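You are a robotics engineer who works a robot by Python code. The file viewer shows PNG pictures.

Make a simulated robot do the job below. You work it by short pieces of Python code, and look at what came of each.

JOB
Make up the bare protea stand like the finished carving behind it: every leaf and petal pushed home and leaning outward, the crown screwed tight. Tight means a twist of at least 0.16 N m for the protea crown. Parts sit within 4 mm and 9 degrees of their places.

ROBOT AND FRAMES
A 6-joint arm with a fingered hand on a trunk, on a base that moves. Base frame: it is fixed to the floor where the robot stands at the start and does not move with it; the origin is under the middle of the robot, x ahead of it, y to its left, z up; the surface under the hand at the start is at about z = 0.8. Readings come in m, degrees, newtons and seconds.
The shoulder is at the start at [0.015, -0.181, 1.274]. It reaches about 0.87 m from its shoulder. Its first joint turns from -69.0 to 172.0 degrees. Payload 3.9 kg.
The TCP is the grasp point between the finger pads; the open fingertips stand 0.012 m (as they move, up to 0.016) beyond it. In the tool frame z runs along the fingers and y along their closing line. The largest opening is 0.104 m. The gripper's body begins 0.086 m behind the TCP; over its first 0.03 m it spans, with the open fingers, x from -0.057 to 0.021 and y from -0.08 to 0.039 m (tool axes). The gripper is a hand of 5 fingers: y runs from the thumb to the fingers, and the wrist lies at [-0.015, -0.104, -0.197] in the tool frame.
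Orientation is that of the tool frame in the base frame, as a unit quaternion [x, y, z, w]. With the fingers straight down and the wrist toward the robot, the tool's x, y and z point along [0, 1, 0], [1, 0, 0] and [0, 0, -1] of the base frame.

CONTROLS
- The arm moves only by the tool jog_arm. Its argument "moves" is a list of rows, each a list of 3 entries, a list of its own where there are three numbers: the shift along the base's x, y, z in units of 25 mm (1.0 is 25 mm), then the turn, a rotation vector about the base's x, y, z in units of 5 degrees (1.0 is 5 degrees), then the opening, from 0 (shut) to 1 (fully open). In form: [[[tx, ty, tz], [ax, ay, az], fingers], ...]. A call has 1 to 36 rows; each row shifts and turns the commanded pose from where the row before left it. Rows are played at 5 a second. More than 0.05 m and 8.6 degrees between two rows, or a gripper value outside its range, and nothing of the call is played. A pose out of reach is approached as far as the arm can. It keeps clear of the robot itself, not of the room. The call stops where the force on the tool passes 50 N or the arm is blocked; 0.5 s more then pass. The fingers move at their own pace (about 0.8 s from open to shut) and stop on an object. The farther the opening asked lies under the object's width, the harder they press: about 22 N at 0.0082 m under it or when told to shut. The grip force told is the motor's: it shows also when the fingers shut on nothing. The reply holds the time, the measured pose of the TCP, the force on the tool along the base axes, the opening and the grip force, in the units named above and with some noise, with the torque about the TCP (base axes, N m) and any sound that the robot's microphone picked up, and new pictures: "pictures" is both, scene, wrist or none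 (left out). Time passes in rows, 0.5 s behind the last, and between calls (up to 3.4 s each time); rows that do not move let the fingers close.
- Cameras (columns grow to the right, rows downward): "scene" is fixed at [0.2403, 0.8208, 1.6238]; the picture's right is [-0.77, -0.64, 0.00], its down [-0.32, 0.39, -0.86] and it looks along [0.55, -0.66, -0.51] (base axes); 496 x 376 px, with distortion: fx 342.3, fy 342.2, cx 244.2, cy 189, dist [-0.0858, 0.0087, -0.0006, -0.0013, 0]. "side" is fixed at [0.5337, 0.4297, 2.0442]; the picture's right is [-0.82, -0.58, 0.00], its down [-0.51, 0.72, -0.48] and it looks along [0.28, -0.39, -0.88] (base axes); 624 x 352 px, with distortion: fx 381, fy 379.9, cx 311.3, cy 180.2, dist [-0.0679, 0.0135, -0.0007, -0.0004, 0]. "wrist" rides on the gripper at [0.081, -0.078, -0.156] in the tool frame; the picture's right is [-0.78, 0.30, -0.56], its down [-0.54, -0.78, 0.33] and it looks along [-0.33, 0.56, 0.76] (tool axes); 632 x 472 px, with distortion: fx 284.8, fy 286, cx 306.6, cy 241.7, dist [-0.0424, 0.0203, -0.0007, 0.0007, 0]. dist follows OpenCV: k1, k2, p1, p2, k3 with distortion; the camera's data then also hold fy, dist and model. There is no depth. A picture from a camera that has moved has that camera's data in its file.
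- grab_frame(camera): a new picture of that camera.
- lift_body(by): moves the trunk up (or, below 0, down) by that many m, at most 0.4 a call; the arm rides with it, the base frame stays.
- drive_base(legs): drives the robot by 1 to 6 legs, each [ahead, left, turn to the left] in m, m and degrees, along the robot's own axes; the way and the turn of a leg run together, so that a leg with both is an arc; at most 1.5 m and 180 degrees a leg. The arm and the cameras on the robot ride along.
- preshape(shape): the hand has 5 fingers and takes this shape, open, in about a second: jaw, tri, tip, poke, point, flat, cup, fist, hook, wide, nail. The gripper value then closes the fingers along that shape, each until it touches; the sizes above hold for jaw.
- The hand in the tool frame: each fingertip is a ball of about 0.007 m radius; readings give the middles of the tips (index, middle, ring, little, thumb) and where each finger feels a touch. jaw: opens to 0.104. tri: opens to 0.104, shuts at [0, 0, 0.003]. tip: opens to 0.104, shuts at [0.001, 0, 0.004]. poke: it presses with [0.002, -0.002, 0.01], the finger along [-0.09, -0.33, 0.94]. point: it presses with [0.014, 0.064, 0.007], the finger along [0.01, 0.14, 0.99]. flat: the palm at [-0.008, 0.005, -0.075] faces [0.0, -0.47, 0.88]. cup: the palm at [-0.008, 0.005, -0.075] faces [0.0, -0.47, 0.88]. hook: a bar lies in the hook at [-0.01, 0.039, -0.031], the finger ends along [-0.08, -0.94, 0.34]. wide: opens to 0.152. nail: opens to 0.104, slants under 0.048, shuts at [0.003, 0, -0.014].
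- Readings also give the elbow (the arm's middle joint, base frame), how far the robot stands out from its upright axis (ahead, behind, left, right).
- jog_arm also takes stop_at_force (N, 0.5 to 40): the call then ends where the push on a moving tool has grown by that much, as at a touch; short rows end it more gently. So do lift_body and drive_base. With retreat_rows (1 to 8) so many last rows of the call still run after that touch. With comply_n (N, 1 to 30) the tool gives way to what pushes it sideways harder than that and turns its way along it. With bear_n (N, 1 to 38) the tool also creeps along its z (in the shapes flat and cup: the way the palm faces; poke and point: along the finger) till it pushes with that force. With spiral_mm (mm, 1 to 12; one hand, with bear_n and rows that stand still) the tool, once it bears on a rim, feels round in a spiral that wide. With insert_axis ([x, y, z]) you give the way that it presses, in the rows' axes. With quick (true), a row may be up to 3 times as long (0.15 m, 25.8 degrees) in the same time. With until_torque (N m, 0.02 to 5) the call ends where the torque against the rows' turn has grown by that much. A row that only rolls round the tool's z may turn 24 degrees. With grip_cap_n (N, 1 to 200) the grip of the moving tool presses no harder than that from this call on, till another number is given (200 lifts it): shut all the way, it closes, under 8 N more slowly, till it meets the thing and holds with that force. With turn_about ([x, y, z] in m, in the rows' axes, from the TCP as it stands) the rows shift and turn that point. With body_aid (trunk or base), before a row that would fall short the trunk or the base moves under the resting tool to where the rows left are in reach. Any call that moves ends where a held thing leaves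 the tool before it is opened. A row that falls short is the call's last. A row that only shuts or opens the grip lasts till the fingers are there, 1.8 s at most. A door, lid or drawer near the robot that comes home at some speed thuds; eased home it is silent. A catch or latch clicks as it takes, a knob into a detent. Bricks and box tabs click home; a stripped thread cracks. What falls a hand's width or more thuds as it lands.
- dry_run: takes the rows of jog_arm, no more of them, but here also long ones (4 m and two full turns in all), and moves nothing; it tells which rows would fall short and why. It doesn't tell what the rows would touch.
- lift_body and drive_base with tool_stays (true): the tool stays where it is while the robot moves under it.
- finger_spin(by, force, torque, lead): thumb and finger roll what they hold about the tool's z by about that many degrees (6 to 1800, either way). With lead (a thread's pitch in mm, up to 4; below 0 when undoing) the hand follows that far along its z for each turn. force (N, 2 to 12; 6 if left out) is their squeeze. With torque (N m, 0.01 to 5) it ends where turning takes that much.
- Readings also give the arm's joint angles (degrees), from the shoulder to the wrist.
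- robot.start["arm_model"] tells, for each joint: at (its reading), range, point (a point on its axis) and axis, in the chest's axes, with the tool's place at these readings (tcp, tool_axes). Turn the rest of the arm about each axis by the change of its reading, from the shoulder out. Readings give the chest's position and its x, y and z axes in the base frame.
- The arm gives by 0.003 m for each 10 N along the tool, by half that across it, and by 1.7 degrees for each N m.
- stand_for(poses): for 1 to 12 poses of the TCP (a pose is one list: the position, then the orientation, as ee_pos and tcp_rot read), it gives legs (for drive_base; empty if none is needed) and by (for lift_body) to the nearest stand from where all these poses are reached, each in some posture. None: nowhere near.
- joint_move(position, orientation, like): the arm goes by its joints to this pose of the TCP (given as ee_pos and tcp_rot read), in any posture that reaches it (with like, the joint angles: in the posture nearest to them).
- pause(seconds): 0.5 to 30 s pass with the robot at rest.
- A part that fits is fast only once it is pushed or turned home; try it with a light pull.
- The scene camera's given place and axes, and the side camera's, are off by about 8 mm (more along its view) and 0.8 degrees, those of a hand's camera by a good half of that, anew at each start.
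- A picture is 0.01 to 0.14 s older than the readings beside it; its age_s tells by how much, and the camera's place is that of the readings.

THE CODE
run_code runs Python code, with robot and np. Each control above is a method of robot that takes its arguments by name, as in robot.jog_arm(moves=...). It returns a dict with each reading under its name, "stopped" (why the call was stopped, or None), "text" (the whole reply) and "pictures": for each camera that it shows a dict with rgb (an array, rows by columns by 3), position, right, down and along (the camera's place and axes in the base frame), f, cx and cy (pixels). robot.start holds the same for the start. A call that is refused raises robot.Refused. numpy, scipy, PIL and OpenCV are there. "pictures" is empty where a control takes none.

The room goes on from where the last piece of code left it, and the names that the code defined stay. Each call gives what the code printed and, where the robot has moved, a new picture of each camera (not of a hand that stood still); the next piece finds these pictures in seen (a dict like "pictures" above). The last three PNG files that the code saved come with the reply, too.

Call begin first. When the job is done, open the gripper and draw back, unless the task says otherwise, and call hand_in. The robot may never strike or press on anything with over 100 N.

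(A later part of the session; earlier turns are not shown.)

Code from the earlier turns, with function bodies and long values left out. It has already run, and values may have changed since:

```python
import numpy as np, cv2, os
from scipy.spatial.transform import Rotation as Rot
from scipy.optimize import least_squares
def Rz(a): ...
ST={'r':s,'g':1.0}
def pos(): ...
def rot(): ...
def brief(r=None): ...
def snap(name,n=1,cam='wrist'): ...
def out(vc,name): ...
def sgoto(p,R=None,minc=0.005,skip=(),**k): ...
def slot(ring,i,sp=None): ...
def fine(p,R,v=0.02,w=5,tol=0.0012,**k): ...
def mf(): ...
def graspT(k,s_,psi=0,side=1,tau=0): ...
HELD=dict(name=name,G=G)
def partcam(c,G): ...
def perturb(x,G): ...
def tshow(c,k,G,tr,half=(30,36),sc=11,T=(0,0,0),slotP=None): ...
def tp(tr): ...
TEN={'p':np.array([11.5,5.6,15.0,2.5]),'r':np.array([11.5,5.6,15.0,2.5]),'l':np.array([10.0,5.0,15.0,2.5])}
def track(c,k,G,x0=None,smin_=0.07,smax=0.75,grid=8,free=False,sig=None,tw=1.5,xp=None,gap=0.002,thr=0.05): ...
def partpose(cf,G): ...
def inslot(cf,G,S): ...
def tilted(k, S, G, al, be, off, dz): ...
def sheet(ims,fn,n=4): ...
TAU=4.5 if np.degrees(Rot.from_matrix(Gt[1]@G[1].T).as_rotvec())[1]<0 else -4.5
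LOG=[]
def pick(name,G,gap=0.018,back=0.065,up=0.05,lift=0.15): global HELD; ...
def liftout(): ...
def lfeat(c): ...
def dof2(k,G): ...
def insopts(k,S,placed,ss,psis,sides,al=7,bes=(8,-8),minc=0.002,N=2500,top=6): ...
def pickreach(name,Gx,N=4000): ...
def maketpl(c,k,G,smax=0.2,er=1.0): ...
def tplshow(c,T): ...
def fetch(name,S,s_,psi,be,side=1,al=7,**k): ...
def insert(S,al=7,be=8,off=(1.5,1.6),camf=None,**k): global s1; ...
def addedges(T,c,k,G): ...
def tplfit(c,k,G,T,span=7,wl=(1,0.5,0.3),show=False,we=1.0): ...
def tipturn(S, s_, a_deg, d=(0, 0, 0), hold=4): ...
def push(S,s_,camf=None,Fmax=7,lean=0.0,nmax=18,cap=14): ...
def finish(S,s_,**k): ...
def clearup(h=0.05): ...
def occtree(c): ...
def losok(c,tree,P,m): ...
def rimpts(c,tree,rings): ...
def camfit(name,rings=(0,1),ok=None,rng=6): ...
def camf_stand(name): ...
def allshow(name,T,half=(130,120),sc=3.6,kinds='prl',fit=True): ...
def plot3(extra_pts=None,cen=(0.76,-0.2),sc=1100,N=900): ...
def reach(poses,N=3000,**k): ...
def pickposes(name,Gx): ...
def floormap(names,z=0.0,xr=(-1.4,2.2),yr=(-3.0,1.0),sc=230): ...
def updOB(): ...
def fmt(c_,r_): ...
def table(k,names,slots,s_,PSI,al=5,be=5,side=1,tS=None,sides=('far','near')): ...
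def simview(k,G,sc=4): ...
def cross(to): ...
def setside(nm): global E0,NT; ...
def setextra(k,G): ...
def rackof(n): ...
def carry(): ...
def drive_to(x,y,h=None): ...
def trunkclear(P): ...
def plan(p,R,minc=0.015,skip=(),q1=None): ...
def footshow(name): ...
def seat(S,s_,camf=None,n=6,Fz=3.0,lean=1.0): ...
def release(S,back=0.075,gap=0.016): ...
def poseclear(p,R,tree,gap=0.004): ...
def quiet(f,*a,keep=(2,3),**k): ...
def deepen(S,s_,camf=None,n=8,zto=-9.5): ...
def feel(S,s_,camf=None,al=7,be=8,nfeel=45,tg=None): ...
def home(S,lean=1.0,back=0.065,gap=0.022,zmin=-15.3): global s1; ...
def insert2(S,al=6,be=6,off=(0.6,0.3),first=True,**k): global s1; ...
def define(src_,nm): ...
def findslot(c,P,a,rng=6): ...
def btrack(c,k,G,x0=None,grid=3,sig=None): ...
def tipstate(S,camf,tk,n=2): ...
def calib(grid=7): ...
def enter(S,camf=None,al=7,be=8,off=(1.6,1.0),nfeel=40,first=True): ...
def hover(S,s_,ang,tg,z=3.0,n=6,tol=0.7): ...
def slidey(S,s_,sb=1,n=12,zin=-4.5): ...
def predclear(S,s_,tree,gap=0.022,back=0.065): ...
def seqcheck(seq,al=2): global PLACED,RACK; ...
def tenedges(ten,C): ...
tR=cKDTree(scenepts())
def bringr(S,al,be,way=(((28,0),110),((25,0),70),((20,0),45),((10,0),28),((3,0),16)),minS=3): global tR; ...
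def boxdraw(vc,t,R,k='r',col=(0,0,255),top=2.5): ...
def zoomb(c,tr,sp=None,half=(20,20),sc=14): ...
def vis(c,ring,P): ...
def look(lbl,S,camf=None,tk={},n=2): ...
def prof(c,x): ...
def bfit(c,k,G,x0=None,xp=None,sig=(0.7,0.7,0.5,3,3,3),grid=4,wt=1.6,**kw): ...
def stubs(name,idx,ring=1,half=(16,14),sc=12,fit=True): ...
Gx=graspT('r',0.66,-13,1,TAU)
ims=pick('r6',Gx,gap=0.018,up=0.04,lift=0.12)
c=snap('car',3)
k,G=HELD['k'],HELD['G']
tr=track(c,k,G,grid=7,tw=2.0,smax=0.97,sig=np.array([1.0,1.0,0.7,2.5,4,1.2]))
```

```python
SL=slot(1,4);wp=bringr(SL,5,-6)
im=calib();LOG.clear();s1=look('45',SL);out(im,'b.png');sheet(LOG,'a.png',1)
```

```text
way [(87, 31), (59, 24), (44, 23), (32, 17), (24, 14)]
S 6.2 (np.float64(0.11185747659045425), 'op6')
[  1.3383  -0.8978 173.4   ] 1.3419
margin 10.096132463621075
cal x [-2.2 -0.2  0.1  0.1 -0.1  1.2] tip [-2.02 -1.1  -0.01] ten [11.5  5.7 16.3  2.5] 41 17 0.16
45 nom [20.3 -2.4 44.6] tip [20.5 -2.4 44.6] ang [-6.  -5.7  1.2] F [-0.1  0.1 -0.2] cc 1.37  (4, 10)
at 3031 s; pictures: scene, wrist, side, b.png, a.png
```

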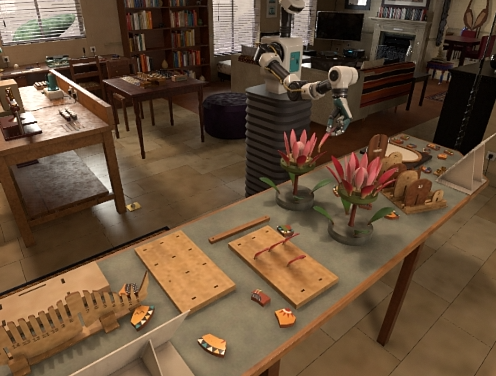

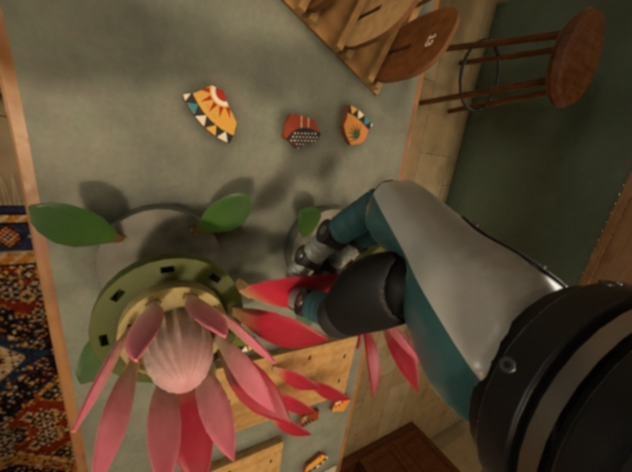

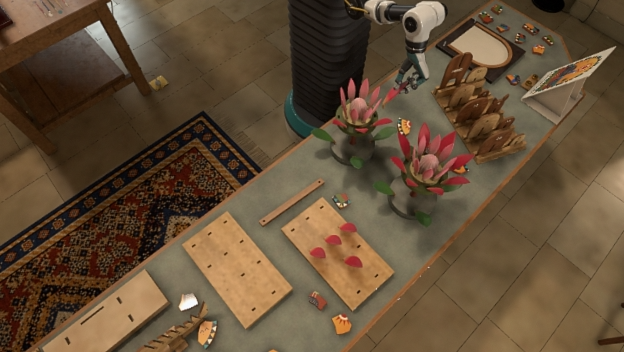

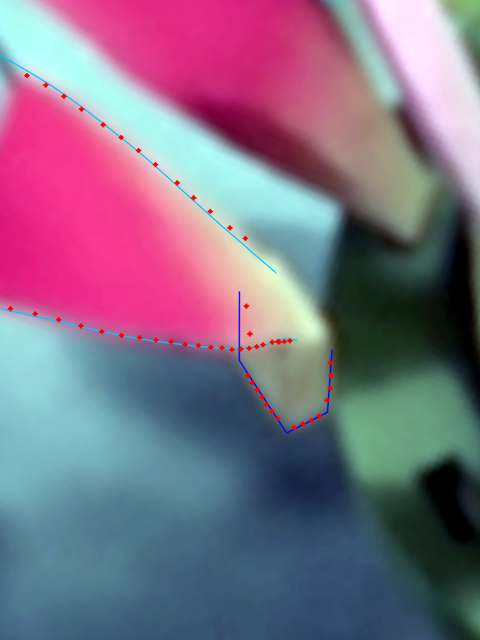

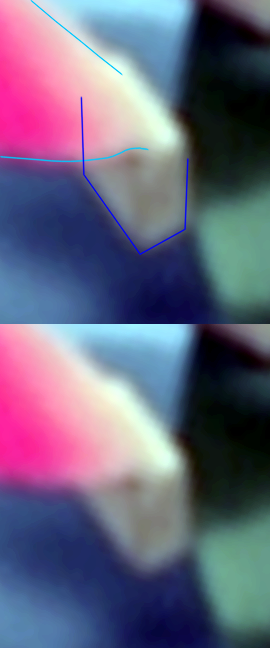

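```python
def goin(S,al,be,off=(0.6,0.3),nfeel=28):
    global s1
    G_=HELD['Gc']
    for o,dz in (((10,0),28),((3,0),16)): fine(*tilted('r',S,G_,al,be,o,dz),stop_at_force=2.5)
    LOG.clear();s1=look('16',S);assert np.abs(s1['tip'][:2]).max()<9
    tg=np.array([off[0],off[1]*np.sign(be)]);HELD['tg']=tg
    s1=quiet(hover,S,s1,(be,-al,0),tg,z=8,n=2,keep=(0,1));s1=quiet(hover,S,s1,(be,-al,0),tg,z=3.3,n=5,keep=(0,2))
    s1=feel(S,s1,None,al,be,nfeel=nfeel);print(s1['ok']);sheet(LOG[-1::-3][::-1][-7:],'a.png',7)
goin(SL,5,-6)
```

```text
16 nom [ 2.6 -0.7 17.4] tip [ 3.3 -1.2 17.1] ang [-6.2 -5.4  0. ] F [-0.1 -0.1 -0.2] cc 1.23  (3, 9) 
hover nom [ 0.3 -0.7  9.5] tip [ 0.9 -1.1  9.2] ang [-6.2 -5.3 -0.1] F [-0.   0.1  0.2] cc 1.22  (3, 9) 
hover nom [ 0.4 -0.5  8.8] tip [ 1.  -0.9  8.6] ang [-6.2 -5.4 -0.1] F [-0.1 -0.3  0.1] cc 1.22  (3, 8) 
hover nom [0.1 0.8 4.2] tip [0.7 0.4 4. ] ang [-6.2 -5.2 -0.1] F [-0.1  0.1  0.4] cc 1.24  (3, 9) 
hover nom [0.3 0.1 4.7] tip [ 0.9 -0.3  4.5] ang [-6.2 -5.3 -0.1] F [-0.1  0.3 -0.2] cc 1.24  (3, 9) 
hover nom [0.2 0.2 3.4] tip [ 0.8 -0.1  3.2] ang [-6.  -5.3 -0.1] F [ 0.   0.3 -0.2] cc 1.23  (3, 8) 
feel nom [-0.6  0.5  2.5] tip [ 2.5 -0.2  1.1] ang [-6.2 -7.   0. ] F [ 0.  -0.   0.1] cc 1.2  (3, 9) 
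feel nom [-0.6 -0.3  2.5] tip [ 2.6 -1.3  1.2] ang [-6.4 -7.2  0.2] F [ 0.2 -0.2  0. ] cc 1.17  (3, 9) 
feel nom [-1.7 -0.2  2.3] tip [ 1.6 -1.2  1. ] ang [-6.4 -7.   0.1] F [-0. -0. -0.] cc 1.18  (3, 8) 
feel nom [-2.8  0.2  2.4] tip [ 0.4 -0.8  1.1] ang [-6.5 -7.1  0.1] F [-0.1 -0.2 -0.1] cc 1.19  (3, 7) 
feel nom [-2.9  0.3  1. ] tip [ 0.2 -0.  -0.3] ang [-6. -7. -0.] F [-0. -0. -0.] cc 1.19  (3, 8) 
feel nom [-2.6  0.8  0.7] tip [-0.2  0.4 -0.3] ang [-6.2 -6.6 -0.1] F [-0.1 -0.1  0.4] cc 1.23  (3, 7) 
feel nom [-2.3  0.4 -1. ] tip [ 0.3 -0.  -2.1] ang [-6.1 -6.7 -0.1] F [ 0.1 -0.1  0.6] cc 1.24  (3, 10) 
feel nom [-2.1  0.6 -0. ] tip [ 0.5  0.2 -1.1] ang [-6.1 -6.8 -0. ] F [ 0.3 -0.2  0.1] cc 1.2  (3, 9) 
feel nom [-2.1  0.7  0. ] tip [ 0.3 -0.5 -0.9] ang [-6.5 -6.6  0.2] F [-0.2  0.2 -0.1] cc 1.24  (3, 8) 
feel nom [-2.2  0.7 -0. ] tip [ 0.2 -0.5 -0.9] ang [-6.5 -6.6  0.1] F [ 0.1 -0.   0.1] cc 1.24  (3, 9) 
feel nom [-2.9  0.9 -0.9] tip [ 0.  -0.2 -2. ] ang [-6.5 -7.   0.3] F [-0.  -0.1 -0. ] cc 1.25  (3, 8) 
feel nom [-2.9  1.  -1.8] tip [ 0.3  0.  -3.1] ang [-6.5 -7.1  0.1] F [-0.1 -0.  -0.3] cc 1.21  (3, 8) 
feel nom [-3.   1.  -1.9] tip [-0.1 -0.1 -3.1] ang [-6.6 -6.9  0.2] F [-0.1 -0.  -0.2] cc 1.22  (3, 9) 
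feel nom [-3.1  1.1 -3.4] tip [-0.1 -0.3 -4.5] ang [-6.7 -6.9  0.2] F [ 0.1 -0.  -0. ] cc 1.25  (3, 11) 
deep nom [-2.2  0.9 -5.2] tip [-0.2 -0.1 -6.2] ang [-4.2 -3.8  0.2] F [-0.3  0.1 -0.2] cc 1.27  (3, 9) 
deep nom [-2.1  1.3 -5.4] tip [-0.2  0.3 -6.4] ang [-1.8 -1.2  0.1] F [-0.2 -0.1  0.3] cc 1.26  (3, 8) 
deep nom [-1.6  1.  -6.6] tip [-0.1  0.4 -7.5] ang [-0.3 -0.5  0.1] F [ 0.2 -0.2 -0.4] cc 1.29  (3, 6) 
deep nom [-2.2 -0.6 -7.7] tip [-0.4 -0.7 -8.7] ang [-0.1 -0.  -0.1] F [ 0.  -0.3  0.2] cc 1.3  (3, 6) 
deep nom [-1.8  0.1 -8.8] tip [-0.4 -0.  -9.6] ang [ 0.   0.2 -0.1] F [-0.   0.1  0.1] cc 1.27  (3, 10) 
True
at 3064 s; pictures: scene, wrist, side, a.png
```

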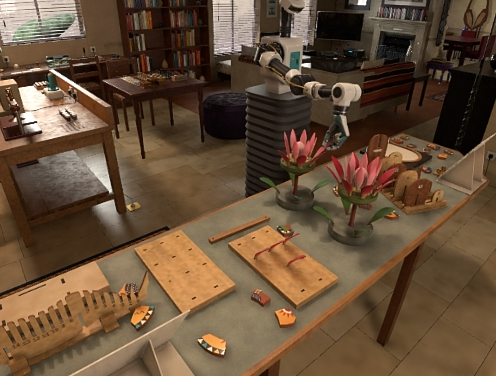

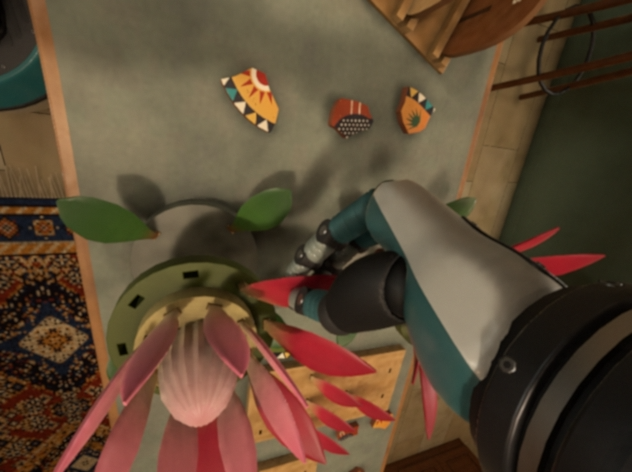

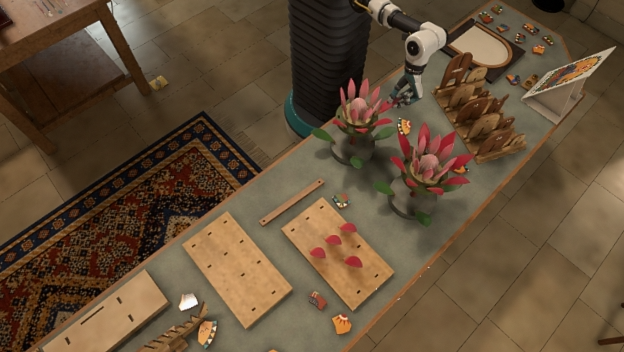

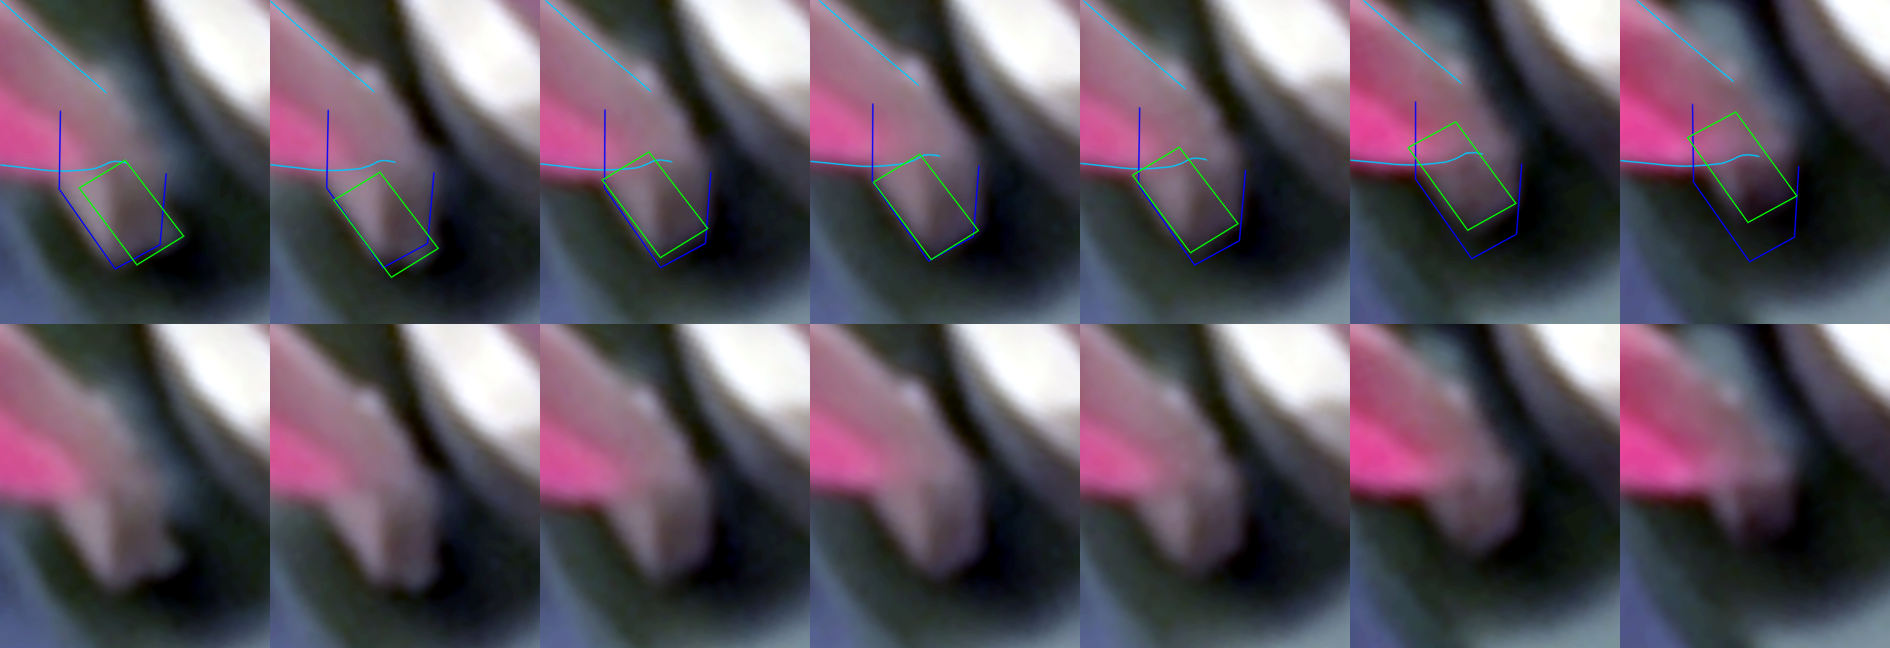

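```python
def home2(S,zmin=-15.6,back=0.06,gap=0.018):
    global s1
    pc_=predclear(S,s1,tR,gap=gap,back=back);print(pc_);assert min(pc_)>6
    s1=quiet(push,S,s1,None,Fmax=2.5,lean=0.55,cap=11,keep=(0,3))
    s1=seat(S,s1,n=4,lean=0.6,Fz=3.3);s1=seat(S,s1,n=3,lean=0.45,Fz=4.2)
    if min(s1['tip'][2],s1['nom'][2])<zmin: sheet(LOG[-7:],'a.png',7);out(release(S,back=back,gap=gap),'b.png')
    else: print('NOT released');sheet(LOG[-7:],'b.png',7)
home2(SL)
```

```text
[35, 30, 46, 64]
... 2 more
push nom [ -3.3  -0.4 -14.2] tip [ -1.2   0.  -15.4] ang [ 0.3 -0.4 -0.3] F [ 0.2 -0.2 -0.1] cc 1.17  (3, 9) 
push nom [ -3.    0.3 -15.5] tip [ -0.8  -0.5 -16.7] ang [-0.4 -0.2  0. ] F [-0.3  0.3  1.2] cc 1.21  (3, 8) 
push nom [ -2.9   0.2 -15.7] tip [ -1.   -0.7 -16.8] ang [-0.4 -0.1  0.1] F [-0.3  0.6  2.5] cc 1.18  (3, 9) 
seat nom [ -3.2   0.1 -16.2] tip [ -1.7  -0.2 -17. ] ang [-0.2  0.  -0. ] F [1.1 0.4 4.3] cc 1.16  (3, 9) 
seat nom [ -3.3   0.  -16.2] tip [ -1.5  -0.6 -17.2] ang [-0.4 -0.1  0.1] F [1.9 0.9 4.1] cc 1.21  (3, 9) 
seat nom [ -3.3   1.  -16. ] tip [ -1.4   0.  -17.1] ang [-0.5 -0.4  0.3] F [2.9 0.5 4.5] cc 1.14  (3, 11) 
seat nom [ -3.4   0.9 -16. ] tip [ -1.6   0.1 -17.1] ang [-0.4 -0.2  0. ] F [1.6 0.1 3.6] cc 1.15  (3, 9) 
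seat nom [ -3.3   1.  -16.1] tip [ -1.5   0.1 -17.1] ang [-0.4 -0.2  0. ] F [1.5 0.  3.1] cc 1.15  (3, 10) 
seat nom [ -3.3   1.6 -16. ] tip [ -1.8   0.3 -16.8] ang [-0.8  0.1  0.2] F [ 1.9 -0.2  3.9] cc 1.15  (3, 9) 
seat nom [ -3.5   1.3 -15.9] tip [ -1.3   0.  -17.1] ang [-0.8 -0.5  0.2] F [2.7 0.2 4.5] cc 1.16  (3, 8)
at 3082 s; pictures: scene, wrist, side, a.png, b.png
```

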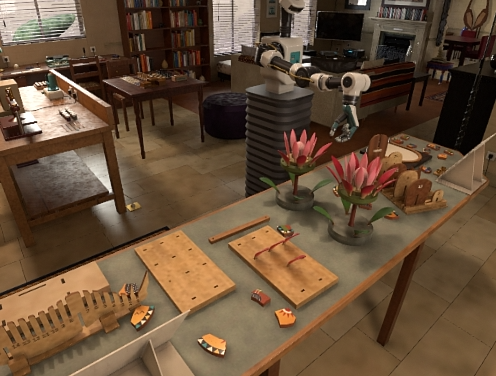

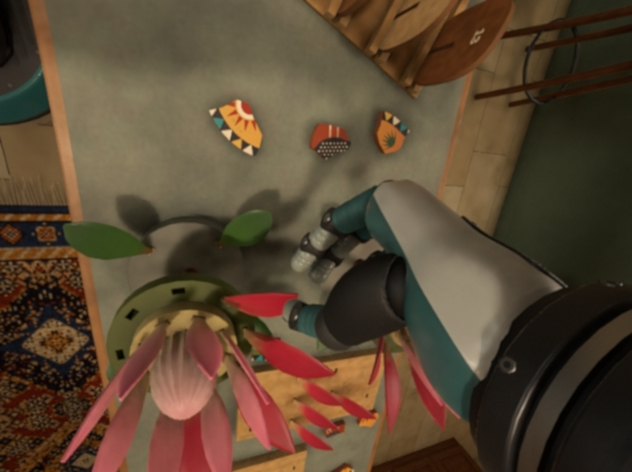

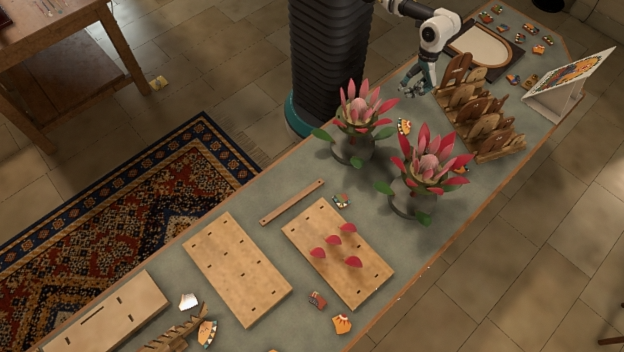

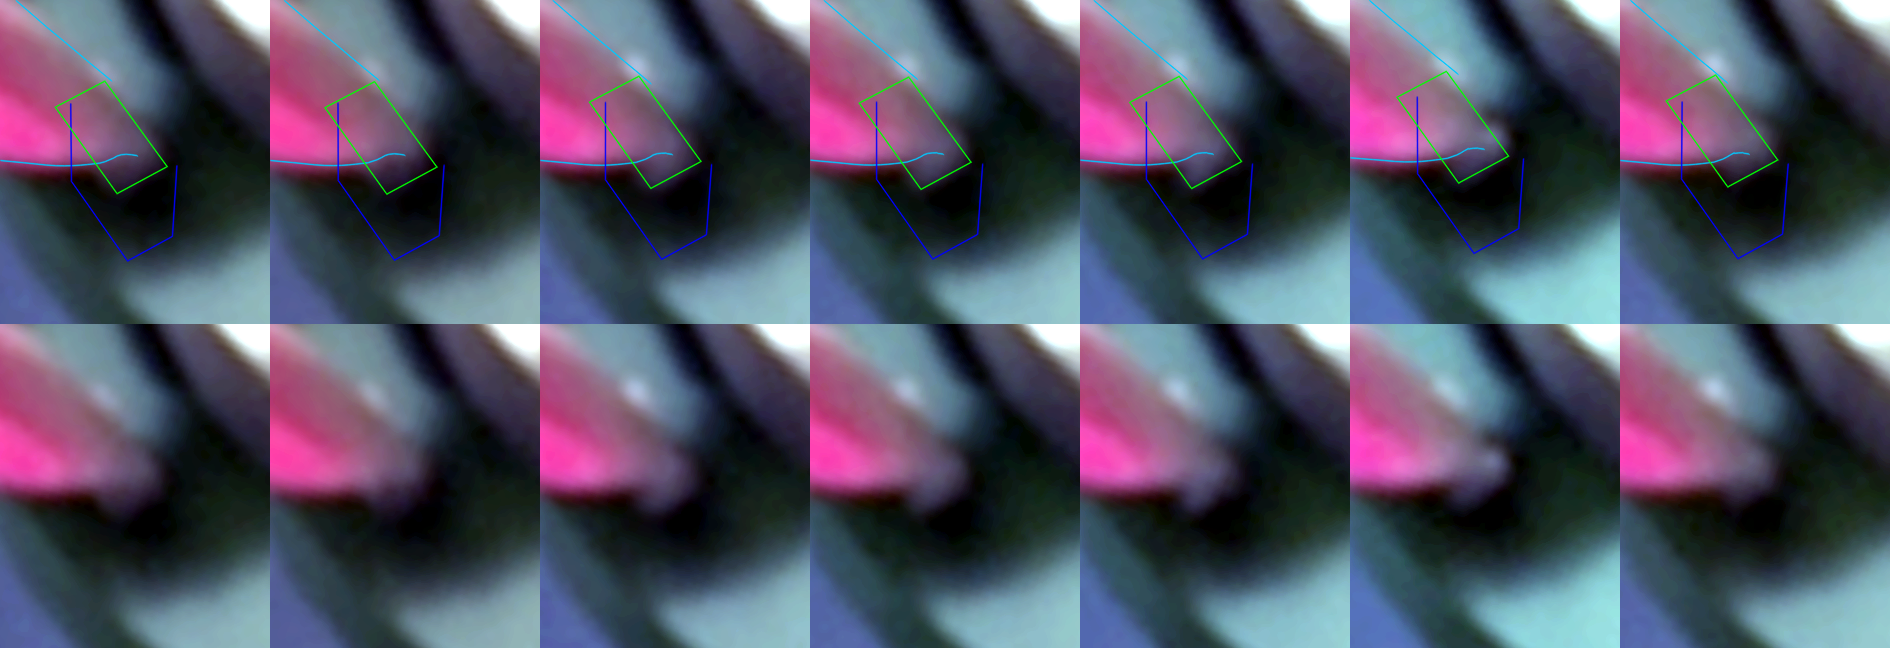

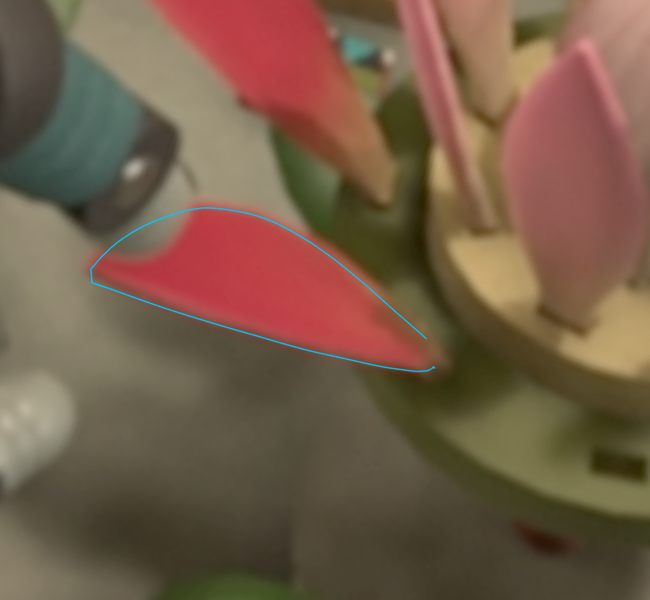

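```python
print(clearup(0.05));updOB();cross('near')
seqcheck([('r7','near',5,0.67,(-15,))])
setside('near');updOB()
Gx=graspT('r',0.67,-15,1,TAU)
ims=pick('r7',Gx,gap=0.018,up=0.04,lift=0.12);out(np.hstack(ims),'a.png')
```

```text
(np.float64(0.02465703273516876), 'or6')
near [ 0.0341 -0.0974 -9.8   ]
r7 near slot 5 s 0.67 psi -15 self 6 pick 43 18 ins [(7, 24, 8), (-7, 24, 13)]
base [-0.0286 -0.1039 66.3   ] 1.343 S 15.3
pre 0.2 x [-0.6  0.4 -0.   0.2 -0.1 -0.2] tip [-0.49  1.27 -0.21] ten [11.5  5.7 16.3  2.5] 50 0 0.15
at x [ 2.2  0.3 -0.   0.2 -0.   0.5] tip [ 2.25  0.18 -0.06] ten [11.5  5.7 16.3  2.5] 33 0 0.14
STOPPED stopped in row 1: the held thing left the tool; the commanded pose is now the measured one
grip 7.4 [-0.16 -0.1   0.12] [[0.0087, 0.0022, 0.0043], [-0.008, 0.0011, 0.0038], None, None, [-0.0004, -0.0033, 0.0036]]
out [[0.0076, 0.0023, 0.0042], [-0.0079, 0.0016, 0.004], None, None, [0.0, -0.0031, 0.004]]
lifted x [-0.2 -0.   0.2  0.9 -1.2  0.3] tip [ 1.65  1.1  -0.83] ten [11.5  5.7 16.3  2.5] 34 0 0.12
at 3151 s; pictures: scene, wrist, side, a.png
```

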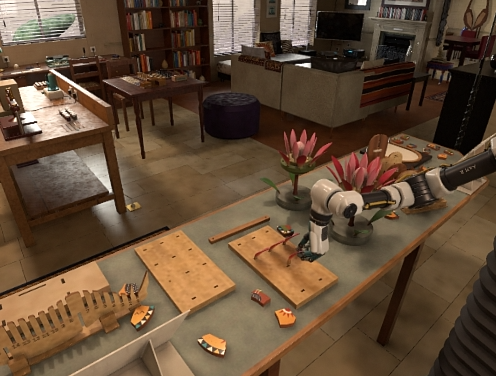

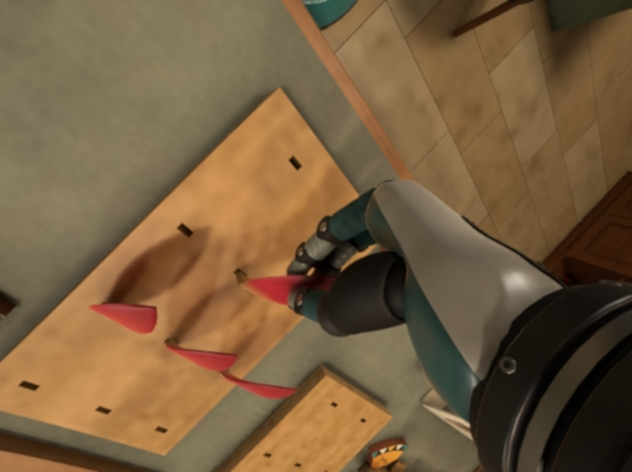

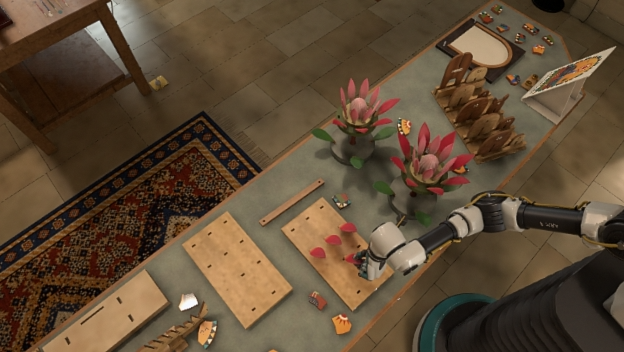

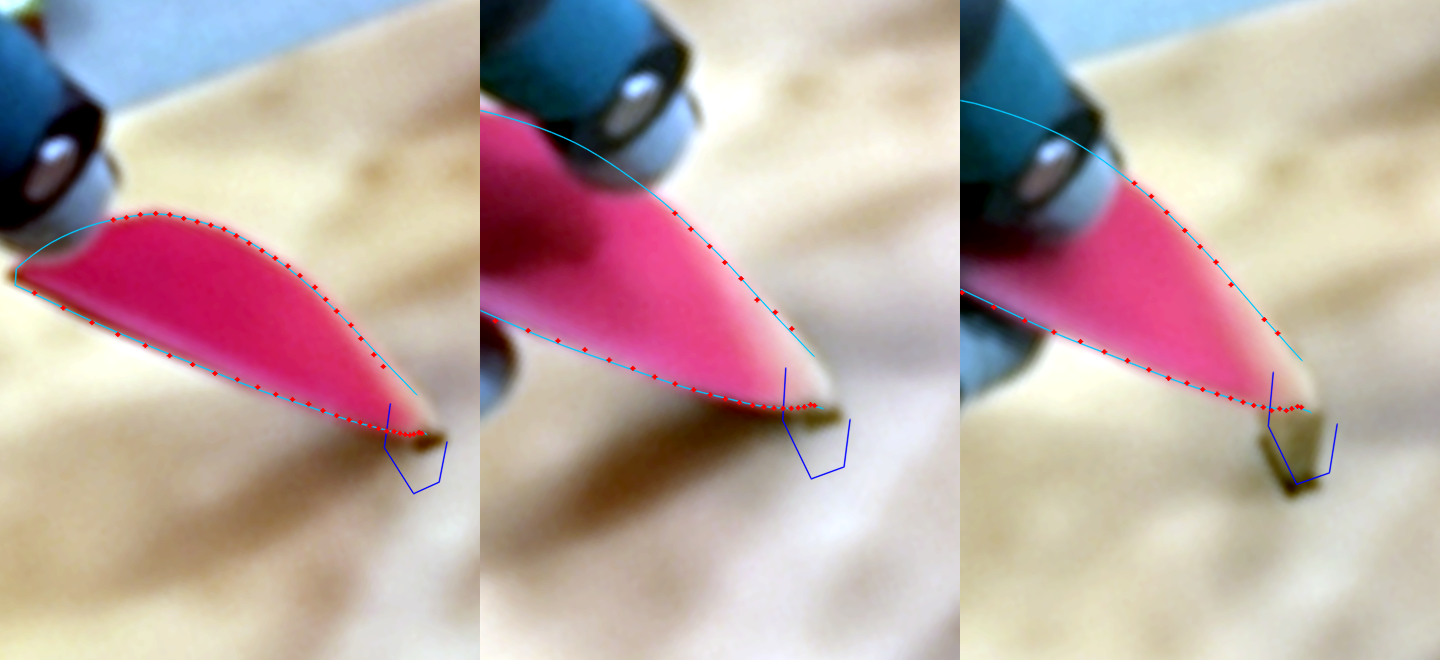

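```python
liftout();updOB();cross('far');print(ST['r'].get('touch'));assert sum(t is not None for t in ST['r']['touch'])>=3
SL=slot(1,5);wp=bringr(SL,5,-6)
im=calib();LOG.clear();s1=look('45',SL);out(im,'b.png')
```

```text
up [[0.0083, 0.0027, 0.0041], [-0.0087, 0.0021, 0.0037], None, None, [-0.0006, -0.0032, 0.004]]
far [  1.3568  -1.1107 175.3   ]
[[0.0072, 0.0032, 0.0046], [-0.009, 0.0023, 0.0043], None, None, [-0.0002, -0.0037, 0.0041]]
way [(88, 31), (60, 24), (45, 23), (32, 17), (25, 14)]
S 6.2 (np.float64(0.1239903773747135), 'op6')
[  1.498   -0.8204 174.9   ] 1.3413
margin 8.868359134028452
cal x [-2.8 -0.3  0.2 -0.8 -2.2  0.1] tip [ 0.45 -1.62 -1.49] ten [11.5  5.7 16.3  2.5] 42 15 0.18
45 nom [21.5 -2.  42.6] tip [21.6 -2.  42.6] ang [-6.5 -7.4 -0.3] F [ 0.  -0.1 -0. ] cc 1.35  (4, 8)
at 3212 s; pictures: scene, wrist, side, b.png
```

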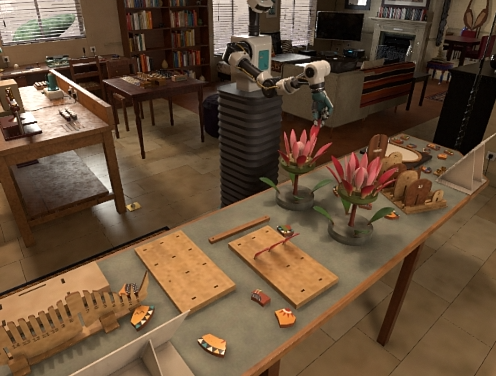

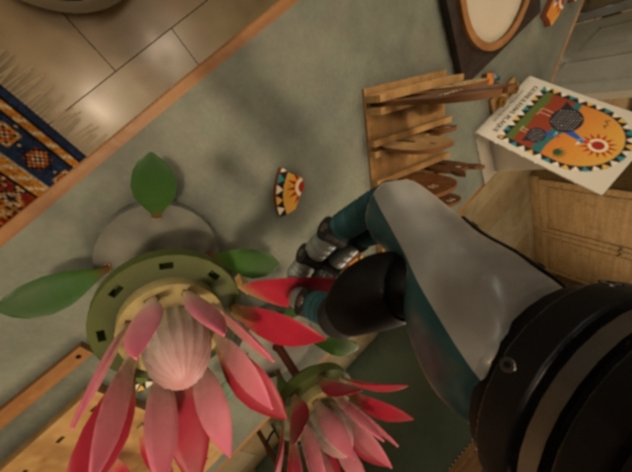

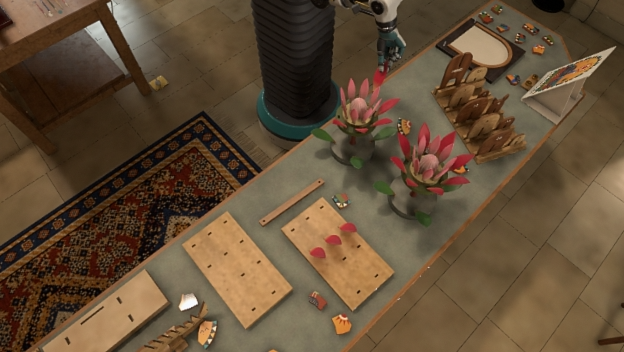

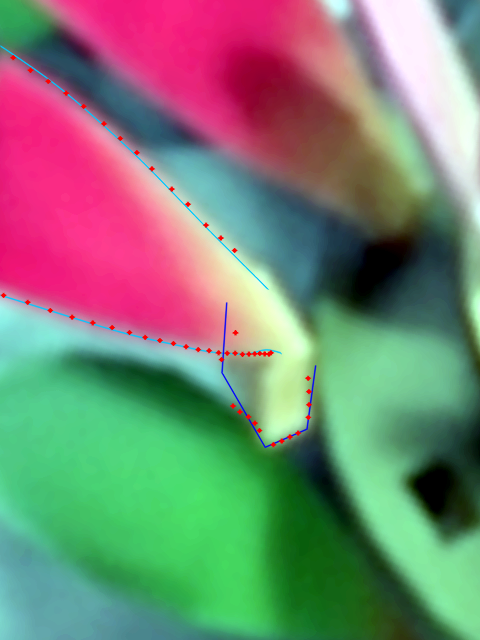

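```python
goin(SL,5,-6)
```

```text
16 nom [ 3.1 -0.1 16.6] tip [ 3.2  0.3 16.5] ang [-5.6 -5.  -0.3] F [-0.  -0.3 -0.1] cc 1.29  (3, 8) 
hover nom [ 0.2 -0.4  8.1] tip [0.3 0.  8. ] ang [-5.6 -5.  -0.3] F [ 0.5 -0.3  0.2] cc 1.28  (3, 9) 
... 3 more
hover nom [-2.8  0.3  4.6] tip [-0.3 -1.3  3.6] ang [-6.9 -5.6 -0.1] F [ 0.1  0.1 -0.2] cc 1.22  (3, 10) 
hover nom [-2.   1.2  3.2] tip [ 0.3 -0.5  2.3] ang [-6.9 -5.3 -0. ] F [-0.2  0.1 -0.2] cc 1.22  (3, 11) 
feel nom [-1.5  1.2  2.4] tip [ 0.3 -0.5  1.7] ang [-6.9 -5.1 -0.1] F [-0.  -0.1  0.1] cc 1.22  (3, 11) 
feel nom [-1.3  2.6  2.5] tip [0.9 0.9 1.6] ang [-6.9 -5.3 -0.1] F [-0.2 -0.2  0.1] cc 1.2  (3, 11) 
feel nom [-1.4  0.8  1.8] tip [ 0.5 -1.1  1.1] ang [-7.  -5.1 -0.1] F [-0.1 -0.1  0. ] cc 1.22  (3, 9) 
feel nom [-1.1  1.1  0.7] tip [-0.6 -0.8  0.7] ang [-7.1 -4.3 -0.1] F [0.  0.  0.3] cc 1.18  (3, 10) 
feel nom [0.  1.8 0.9] tip [0.7 1.3 0.6] ang [-6.5 -4.4 -0.4] F [ 0.1 -0.2 -0. ] cc 1.21  (3, 10) 
feel nom [0.2 0.4 0.6] tip [-0.3  0.9  0.8] ang [-5.9 -3.7 -0.8] F [-0.1 -0.1  0.1] cc 1.21  (3, 10) 
feel nom [-0.2 -0.4 -0.9] tip [ 0.6  0.9 -1.5] ang [-5.4 -4.5 -1. ] F [-0.1  0.   0.1] cc 1.19  (3, 9) 
feel nom [ 0.1 -0.3 -2. ] tip [ 0.8  1.  -2.4] ang [-5.3 -4.3 -1. ] F [-0.2  0.1 -0.1] cc 1.19  (3, 10) 
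feel nom [ 0.5 -0.2 -2.8] tip [ 5.5 -2.7 -4.8] ang [-7.3 -7.2  0.2] F [-0.1 -0.2 -0.2] cc 1.2  (3, 10) 
deep nom [ 0.5  0.9 -3.5] tip [ 5.8 -1.8 -6. ] ang [-5.  -5.   0.3] F [ 0.   0.  -0.1] cc 1.22  (3, 10) 
deep nom [ 0.9  0.  -3.2] tip [ 5.3 -2.6 -5.6] ang [-2.3 -2.   0.5] F [-0.1 -0.1  0.6] cc 1.21  (3, 12) 
deep nom [ 0.3  0.9 -4.7] tip [ 5.2 -2.7 -7.6] ang [-1.2 -0.9  0.9] F [ 0.1  0.3 -0.1] cc 1.18  (3, 12) 
deep nom [ 0.8  0.1 -5.9] tip [ 4.9 -2.4 -8.4] ang [ 0.1 -0.3  0.5] F [-0.1 -0.1 -0.3] cc 1.16  (3, 14) 
deep nom [ 0.7  0.3 -7.2] tip [ 4.6 -2.4 -9.5] ang [-0.  -0.1  0.5] F [0.5 0.2 1.2] cc 1.17  (3, 14) 
True
at 3240 s; pictures: scene, wrist, side, a.png
```

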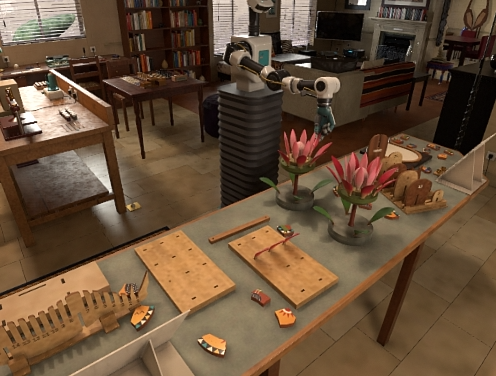

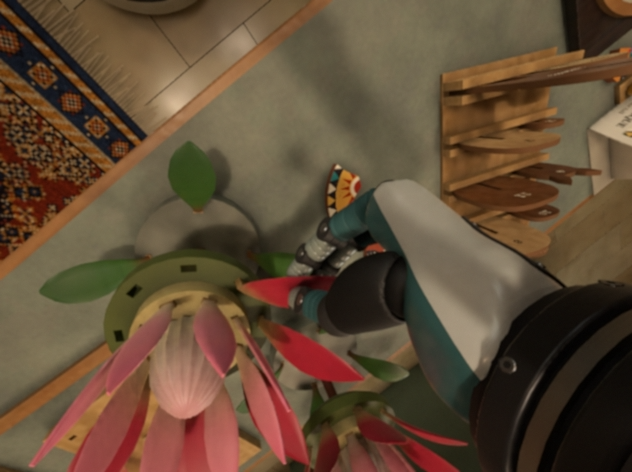

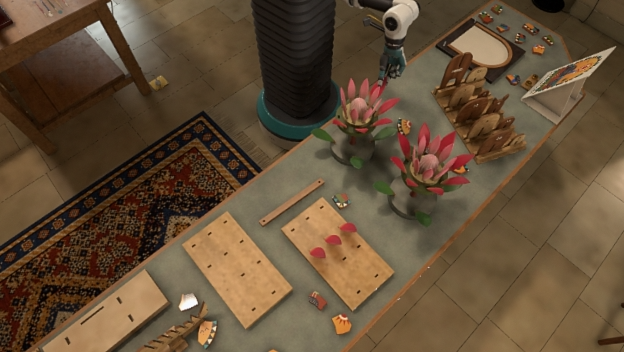

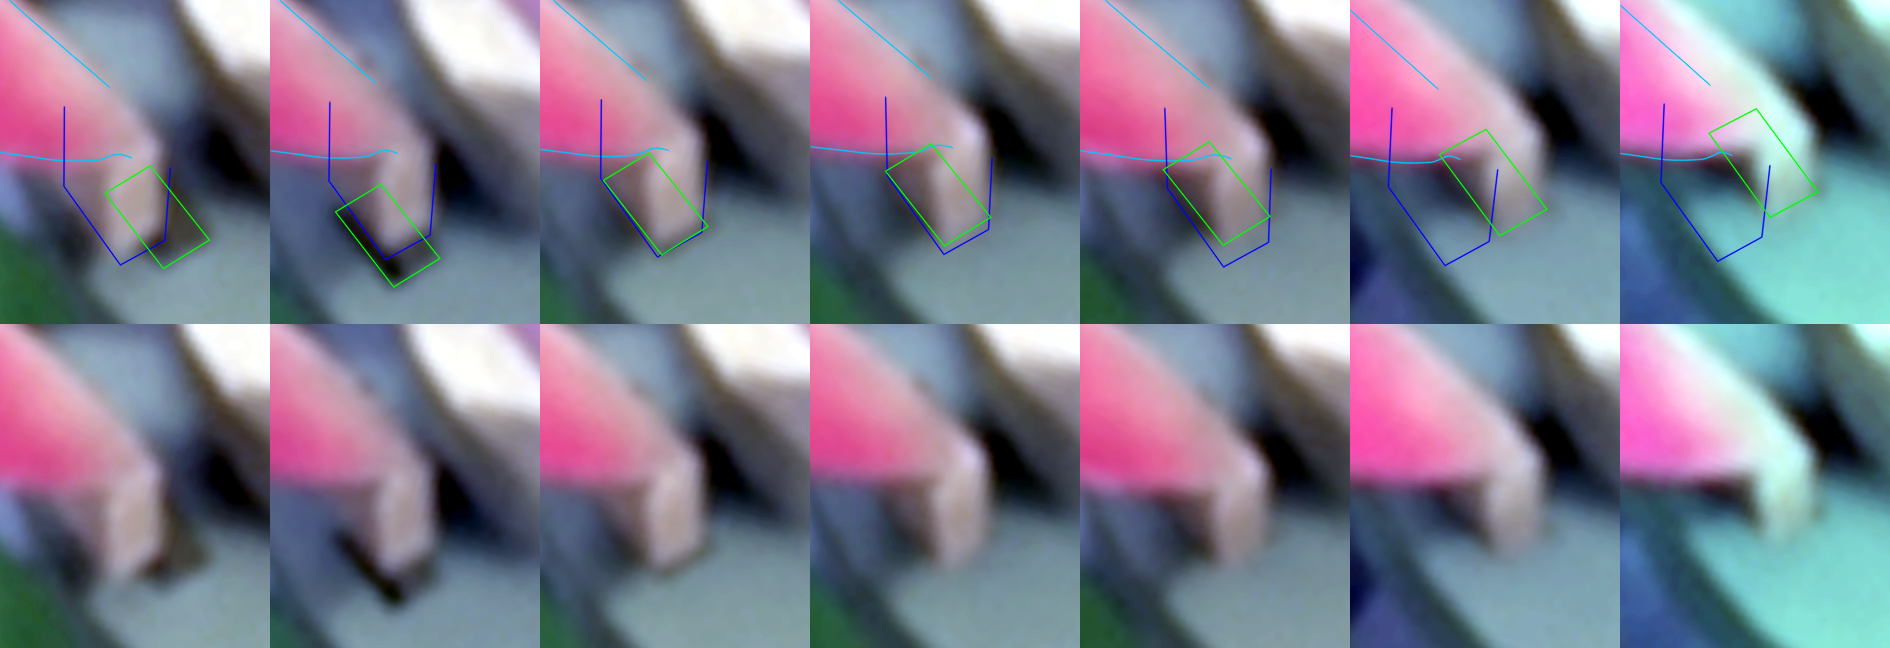

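```python
HELD['tpl']['d']=np.array([0.,0.])
tplfit0=tplfit
def tplfit(c,k,G,T,span=7,**kw):
    if HELD.get('pin') is None: return tplfit0(c,k,G,T,span=span,**kw)
    return HELD['pin'],1.0
def tipstate_pin(S,camf,tk,n=2):
    k,G=HELD['k'],HELD['Gc'];c=snap('i1',n);cf=camf('i1');P,Rp=partpose(cf,G);Ra=Rz(S[1]);H=TEN[k][2]/1000;nom=Ra.T@(P+Rp@[0,0,-H]-S[0])*1000
    tipof=lambda d:(lambda t,R:Ra.T@(P+Rp@(t+R@[0,0,-H])-S[0])*1000)(*perturb(dof2(k,G)(d),G))
    d=least_squares(lambda d:tipof(d)[:2],[0.1,0.1]).x;x=dof2(k,G)(d);t,R=perturb(x,G);ang=np.degrees(Rot.from_matrix(Ra.T@Rp@R).as_rotvec())
    tr=dict(x=x,t=t,R=R,ten=TEN[k],tg=np.zeros((0,2)),pc=partcam(c,G),conf=1.0)
    return dict(c=c,cf=cf,nom=nom,tip=tipof(d),d=d,ang=ang,tr=tr,sp=inslot(cf,G,S),F=Ra.T@mf(),cam=Ra.T@(cf['position']-S[0]))
tplfit=tplfit0;tipstate1=tipstate
def tipstate(S,camf,tk,n=2): return tipstate_pin(S,camf,tk,n) if HELD.get('pinned') else tipstate1(S,camf,tk,n)
HELD['pinned']=True;LOG.clear();s1=look('pin',SL)
s1=deepen(SL,s1,n=6);sheet(LOG[-7:],'a.png',7)
```

```text
pin nom [ 0.7  0.3 -7.1] tip [ 0.  -0.  -6.7] ang [ 1.2  3.1 -0.2] F [0.5 0.2 1.2] cc 1.0  (3, 14) 
deep nom [-0.4  0.9 -7. ] tip [ 0.   0.  -7.3] ang [0.2 0.2 0. ] F [ 0.1  0.1 -0.2] cc 1.0  (3, 10) 
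deep nom [-0.5 -0.7 -7.8] tip [-0.  -0.  -8.1] ang [ 1.   0.1 -0.4] F [ 0.4 -0.3 -0.3] cc 1.0  (3, 11) 
deep nom [-0.1 -1.1 -8.8] tip [ 0.   0.  -8.9] ang [ 1.2  0.4 -0.6] F [ 0.1 -0.1  0. ] cc 1.0  (3, 11) 
deep nom [  0.3   0.7 -10. ] tip [ 0.  -0.  -9.8] ang [-0.4  0.6 -0. ] F [-0.1  0.2 -0.4] cc 1.0  (3, 11)
at 3244 s; pictures: scene, wrist, side, a.png
```

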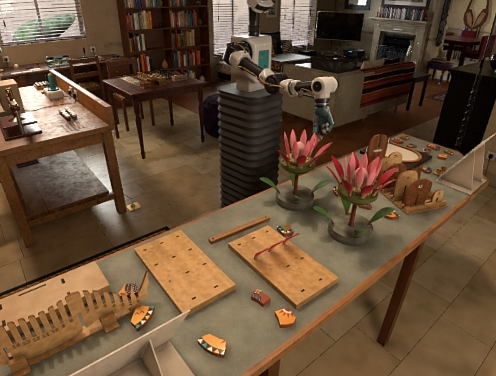

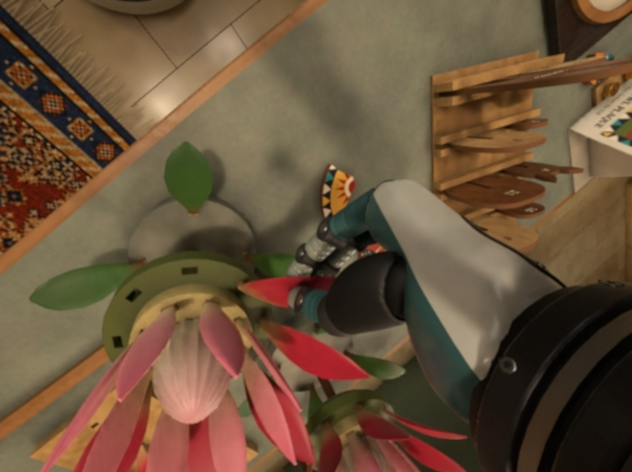

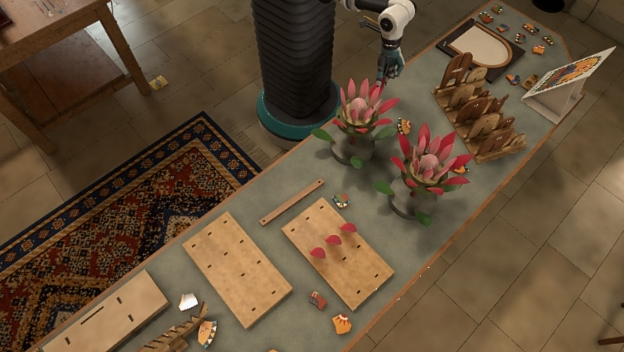

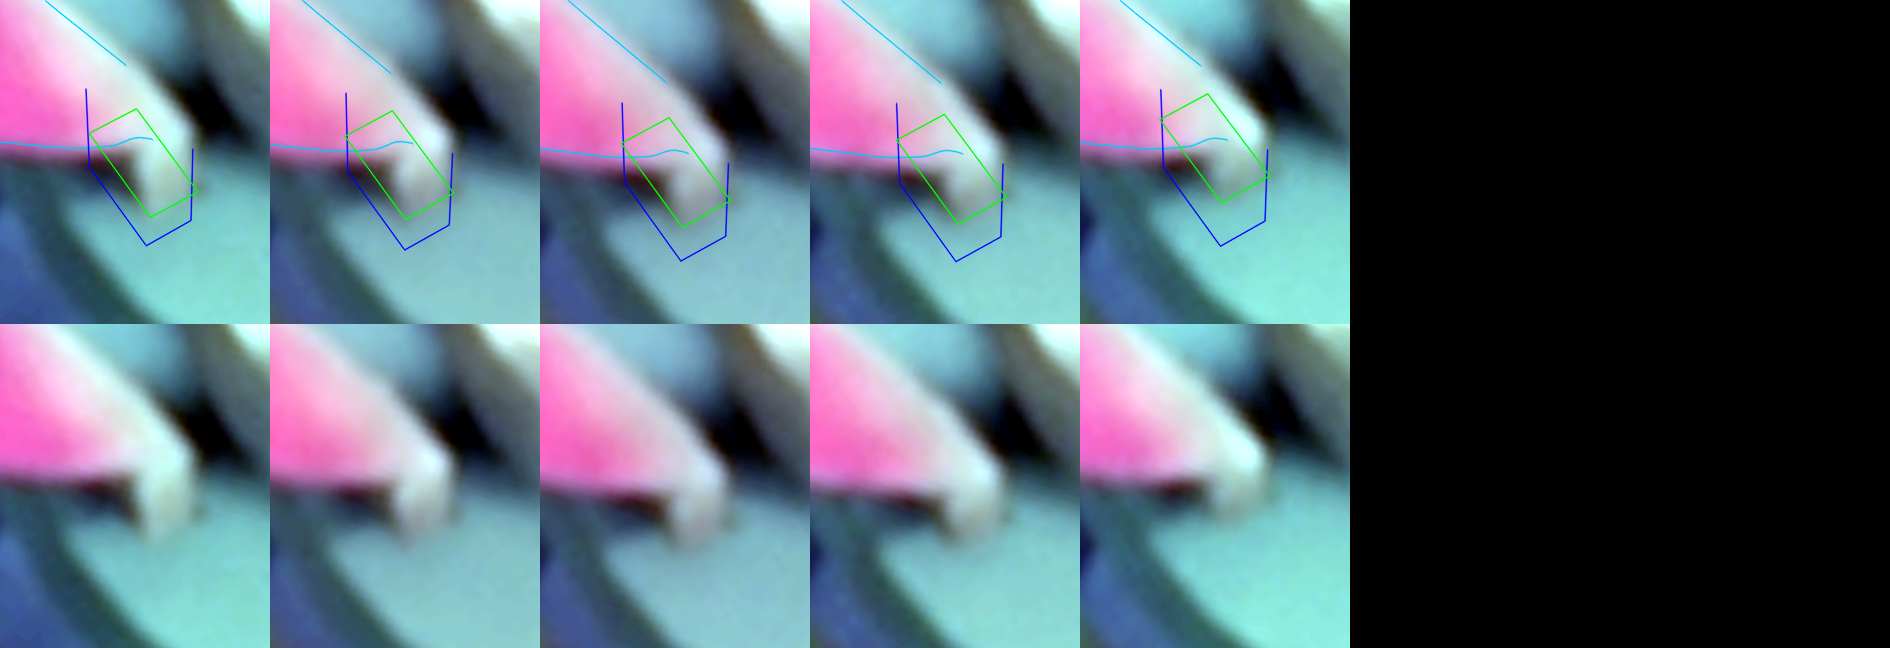

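```python
home2(SL)
```

```text
[36, 31, 46, 65]
push nom [  0.4   0.  -11.4] tip [ -0.    0.  -11.2] ang [-0.1  0.6 -0.2] F [0.4 0.5 1.9] cc 1.0  (3, 12) 
push nom [  0.2  -0.2 -11.6] tip [  0.   -0.  -11.5] ang [-0.   0.5 -0.2] F [ 1.  -0.1  3.7] cc 1.0  (3, 11) 
seat nom [ -2.1   0.4 -14.2] tip [  0.    0.  -15.5] ang [-0.2 -1.  -0.1] F [0.7 0.3 0.5] cc 1.0  (3, 13) 
seat nom [ -1.7   0.8 -14.6] tip [ -0.    0.  -15.6] ang [-0.4 -0.8 -0.1] F [0.7 0.  1.3] cc 1.0  (3, 13) 
seat nom [ -1.8   0.3 -14.7] tip [  0.    0.  -15.7] ang [-0.3 -0.9 -0.2] F [1.8 0.5 3.1] cc 1.0  (3, 13) 
seat nom [ -2.2   0.9 -14.6] tip [  0.    0.  -15.9] ang [-0.5 -1.2 -0.1] F [ 1.4 -0.1  2.6] cc 1.0  (3, 13) 
seat nom [ -2.3  -0.  -14.4] tip [ -0.   -0.  -15.7] ang [-0.2 -1.2 -0.2] F [1.7 0.2 3.5] cc 1.0  (3, 12) 
seat nom [ -2.8   0.2 -14. ] tip [  0.   -0.  -15.6] ang [-0.3 -1.6 -0.1] F [2.  0.5 3.7] cc 1.0  (3, 11) 
seat nom [ -2.8   0.2 -14. ] tip [  0.   -0.  -15.6] ang [-0.3 -1.6 -0.1] F [1.8 0.  3.9] cc 1.0  (3, 10) 
NOT released
at 3252 s; pictures: scene, wrist, side, b.png
```

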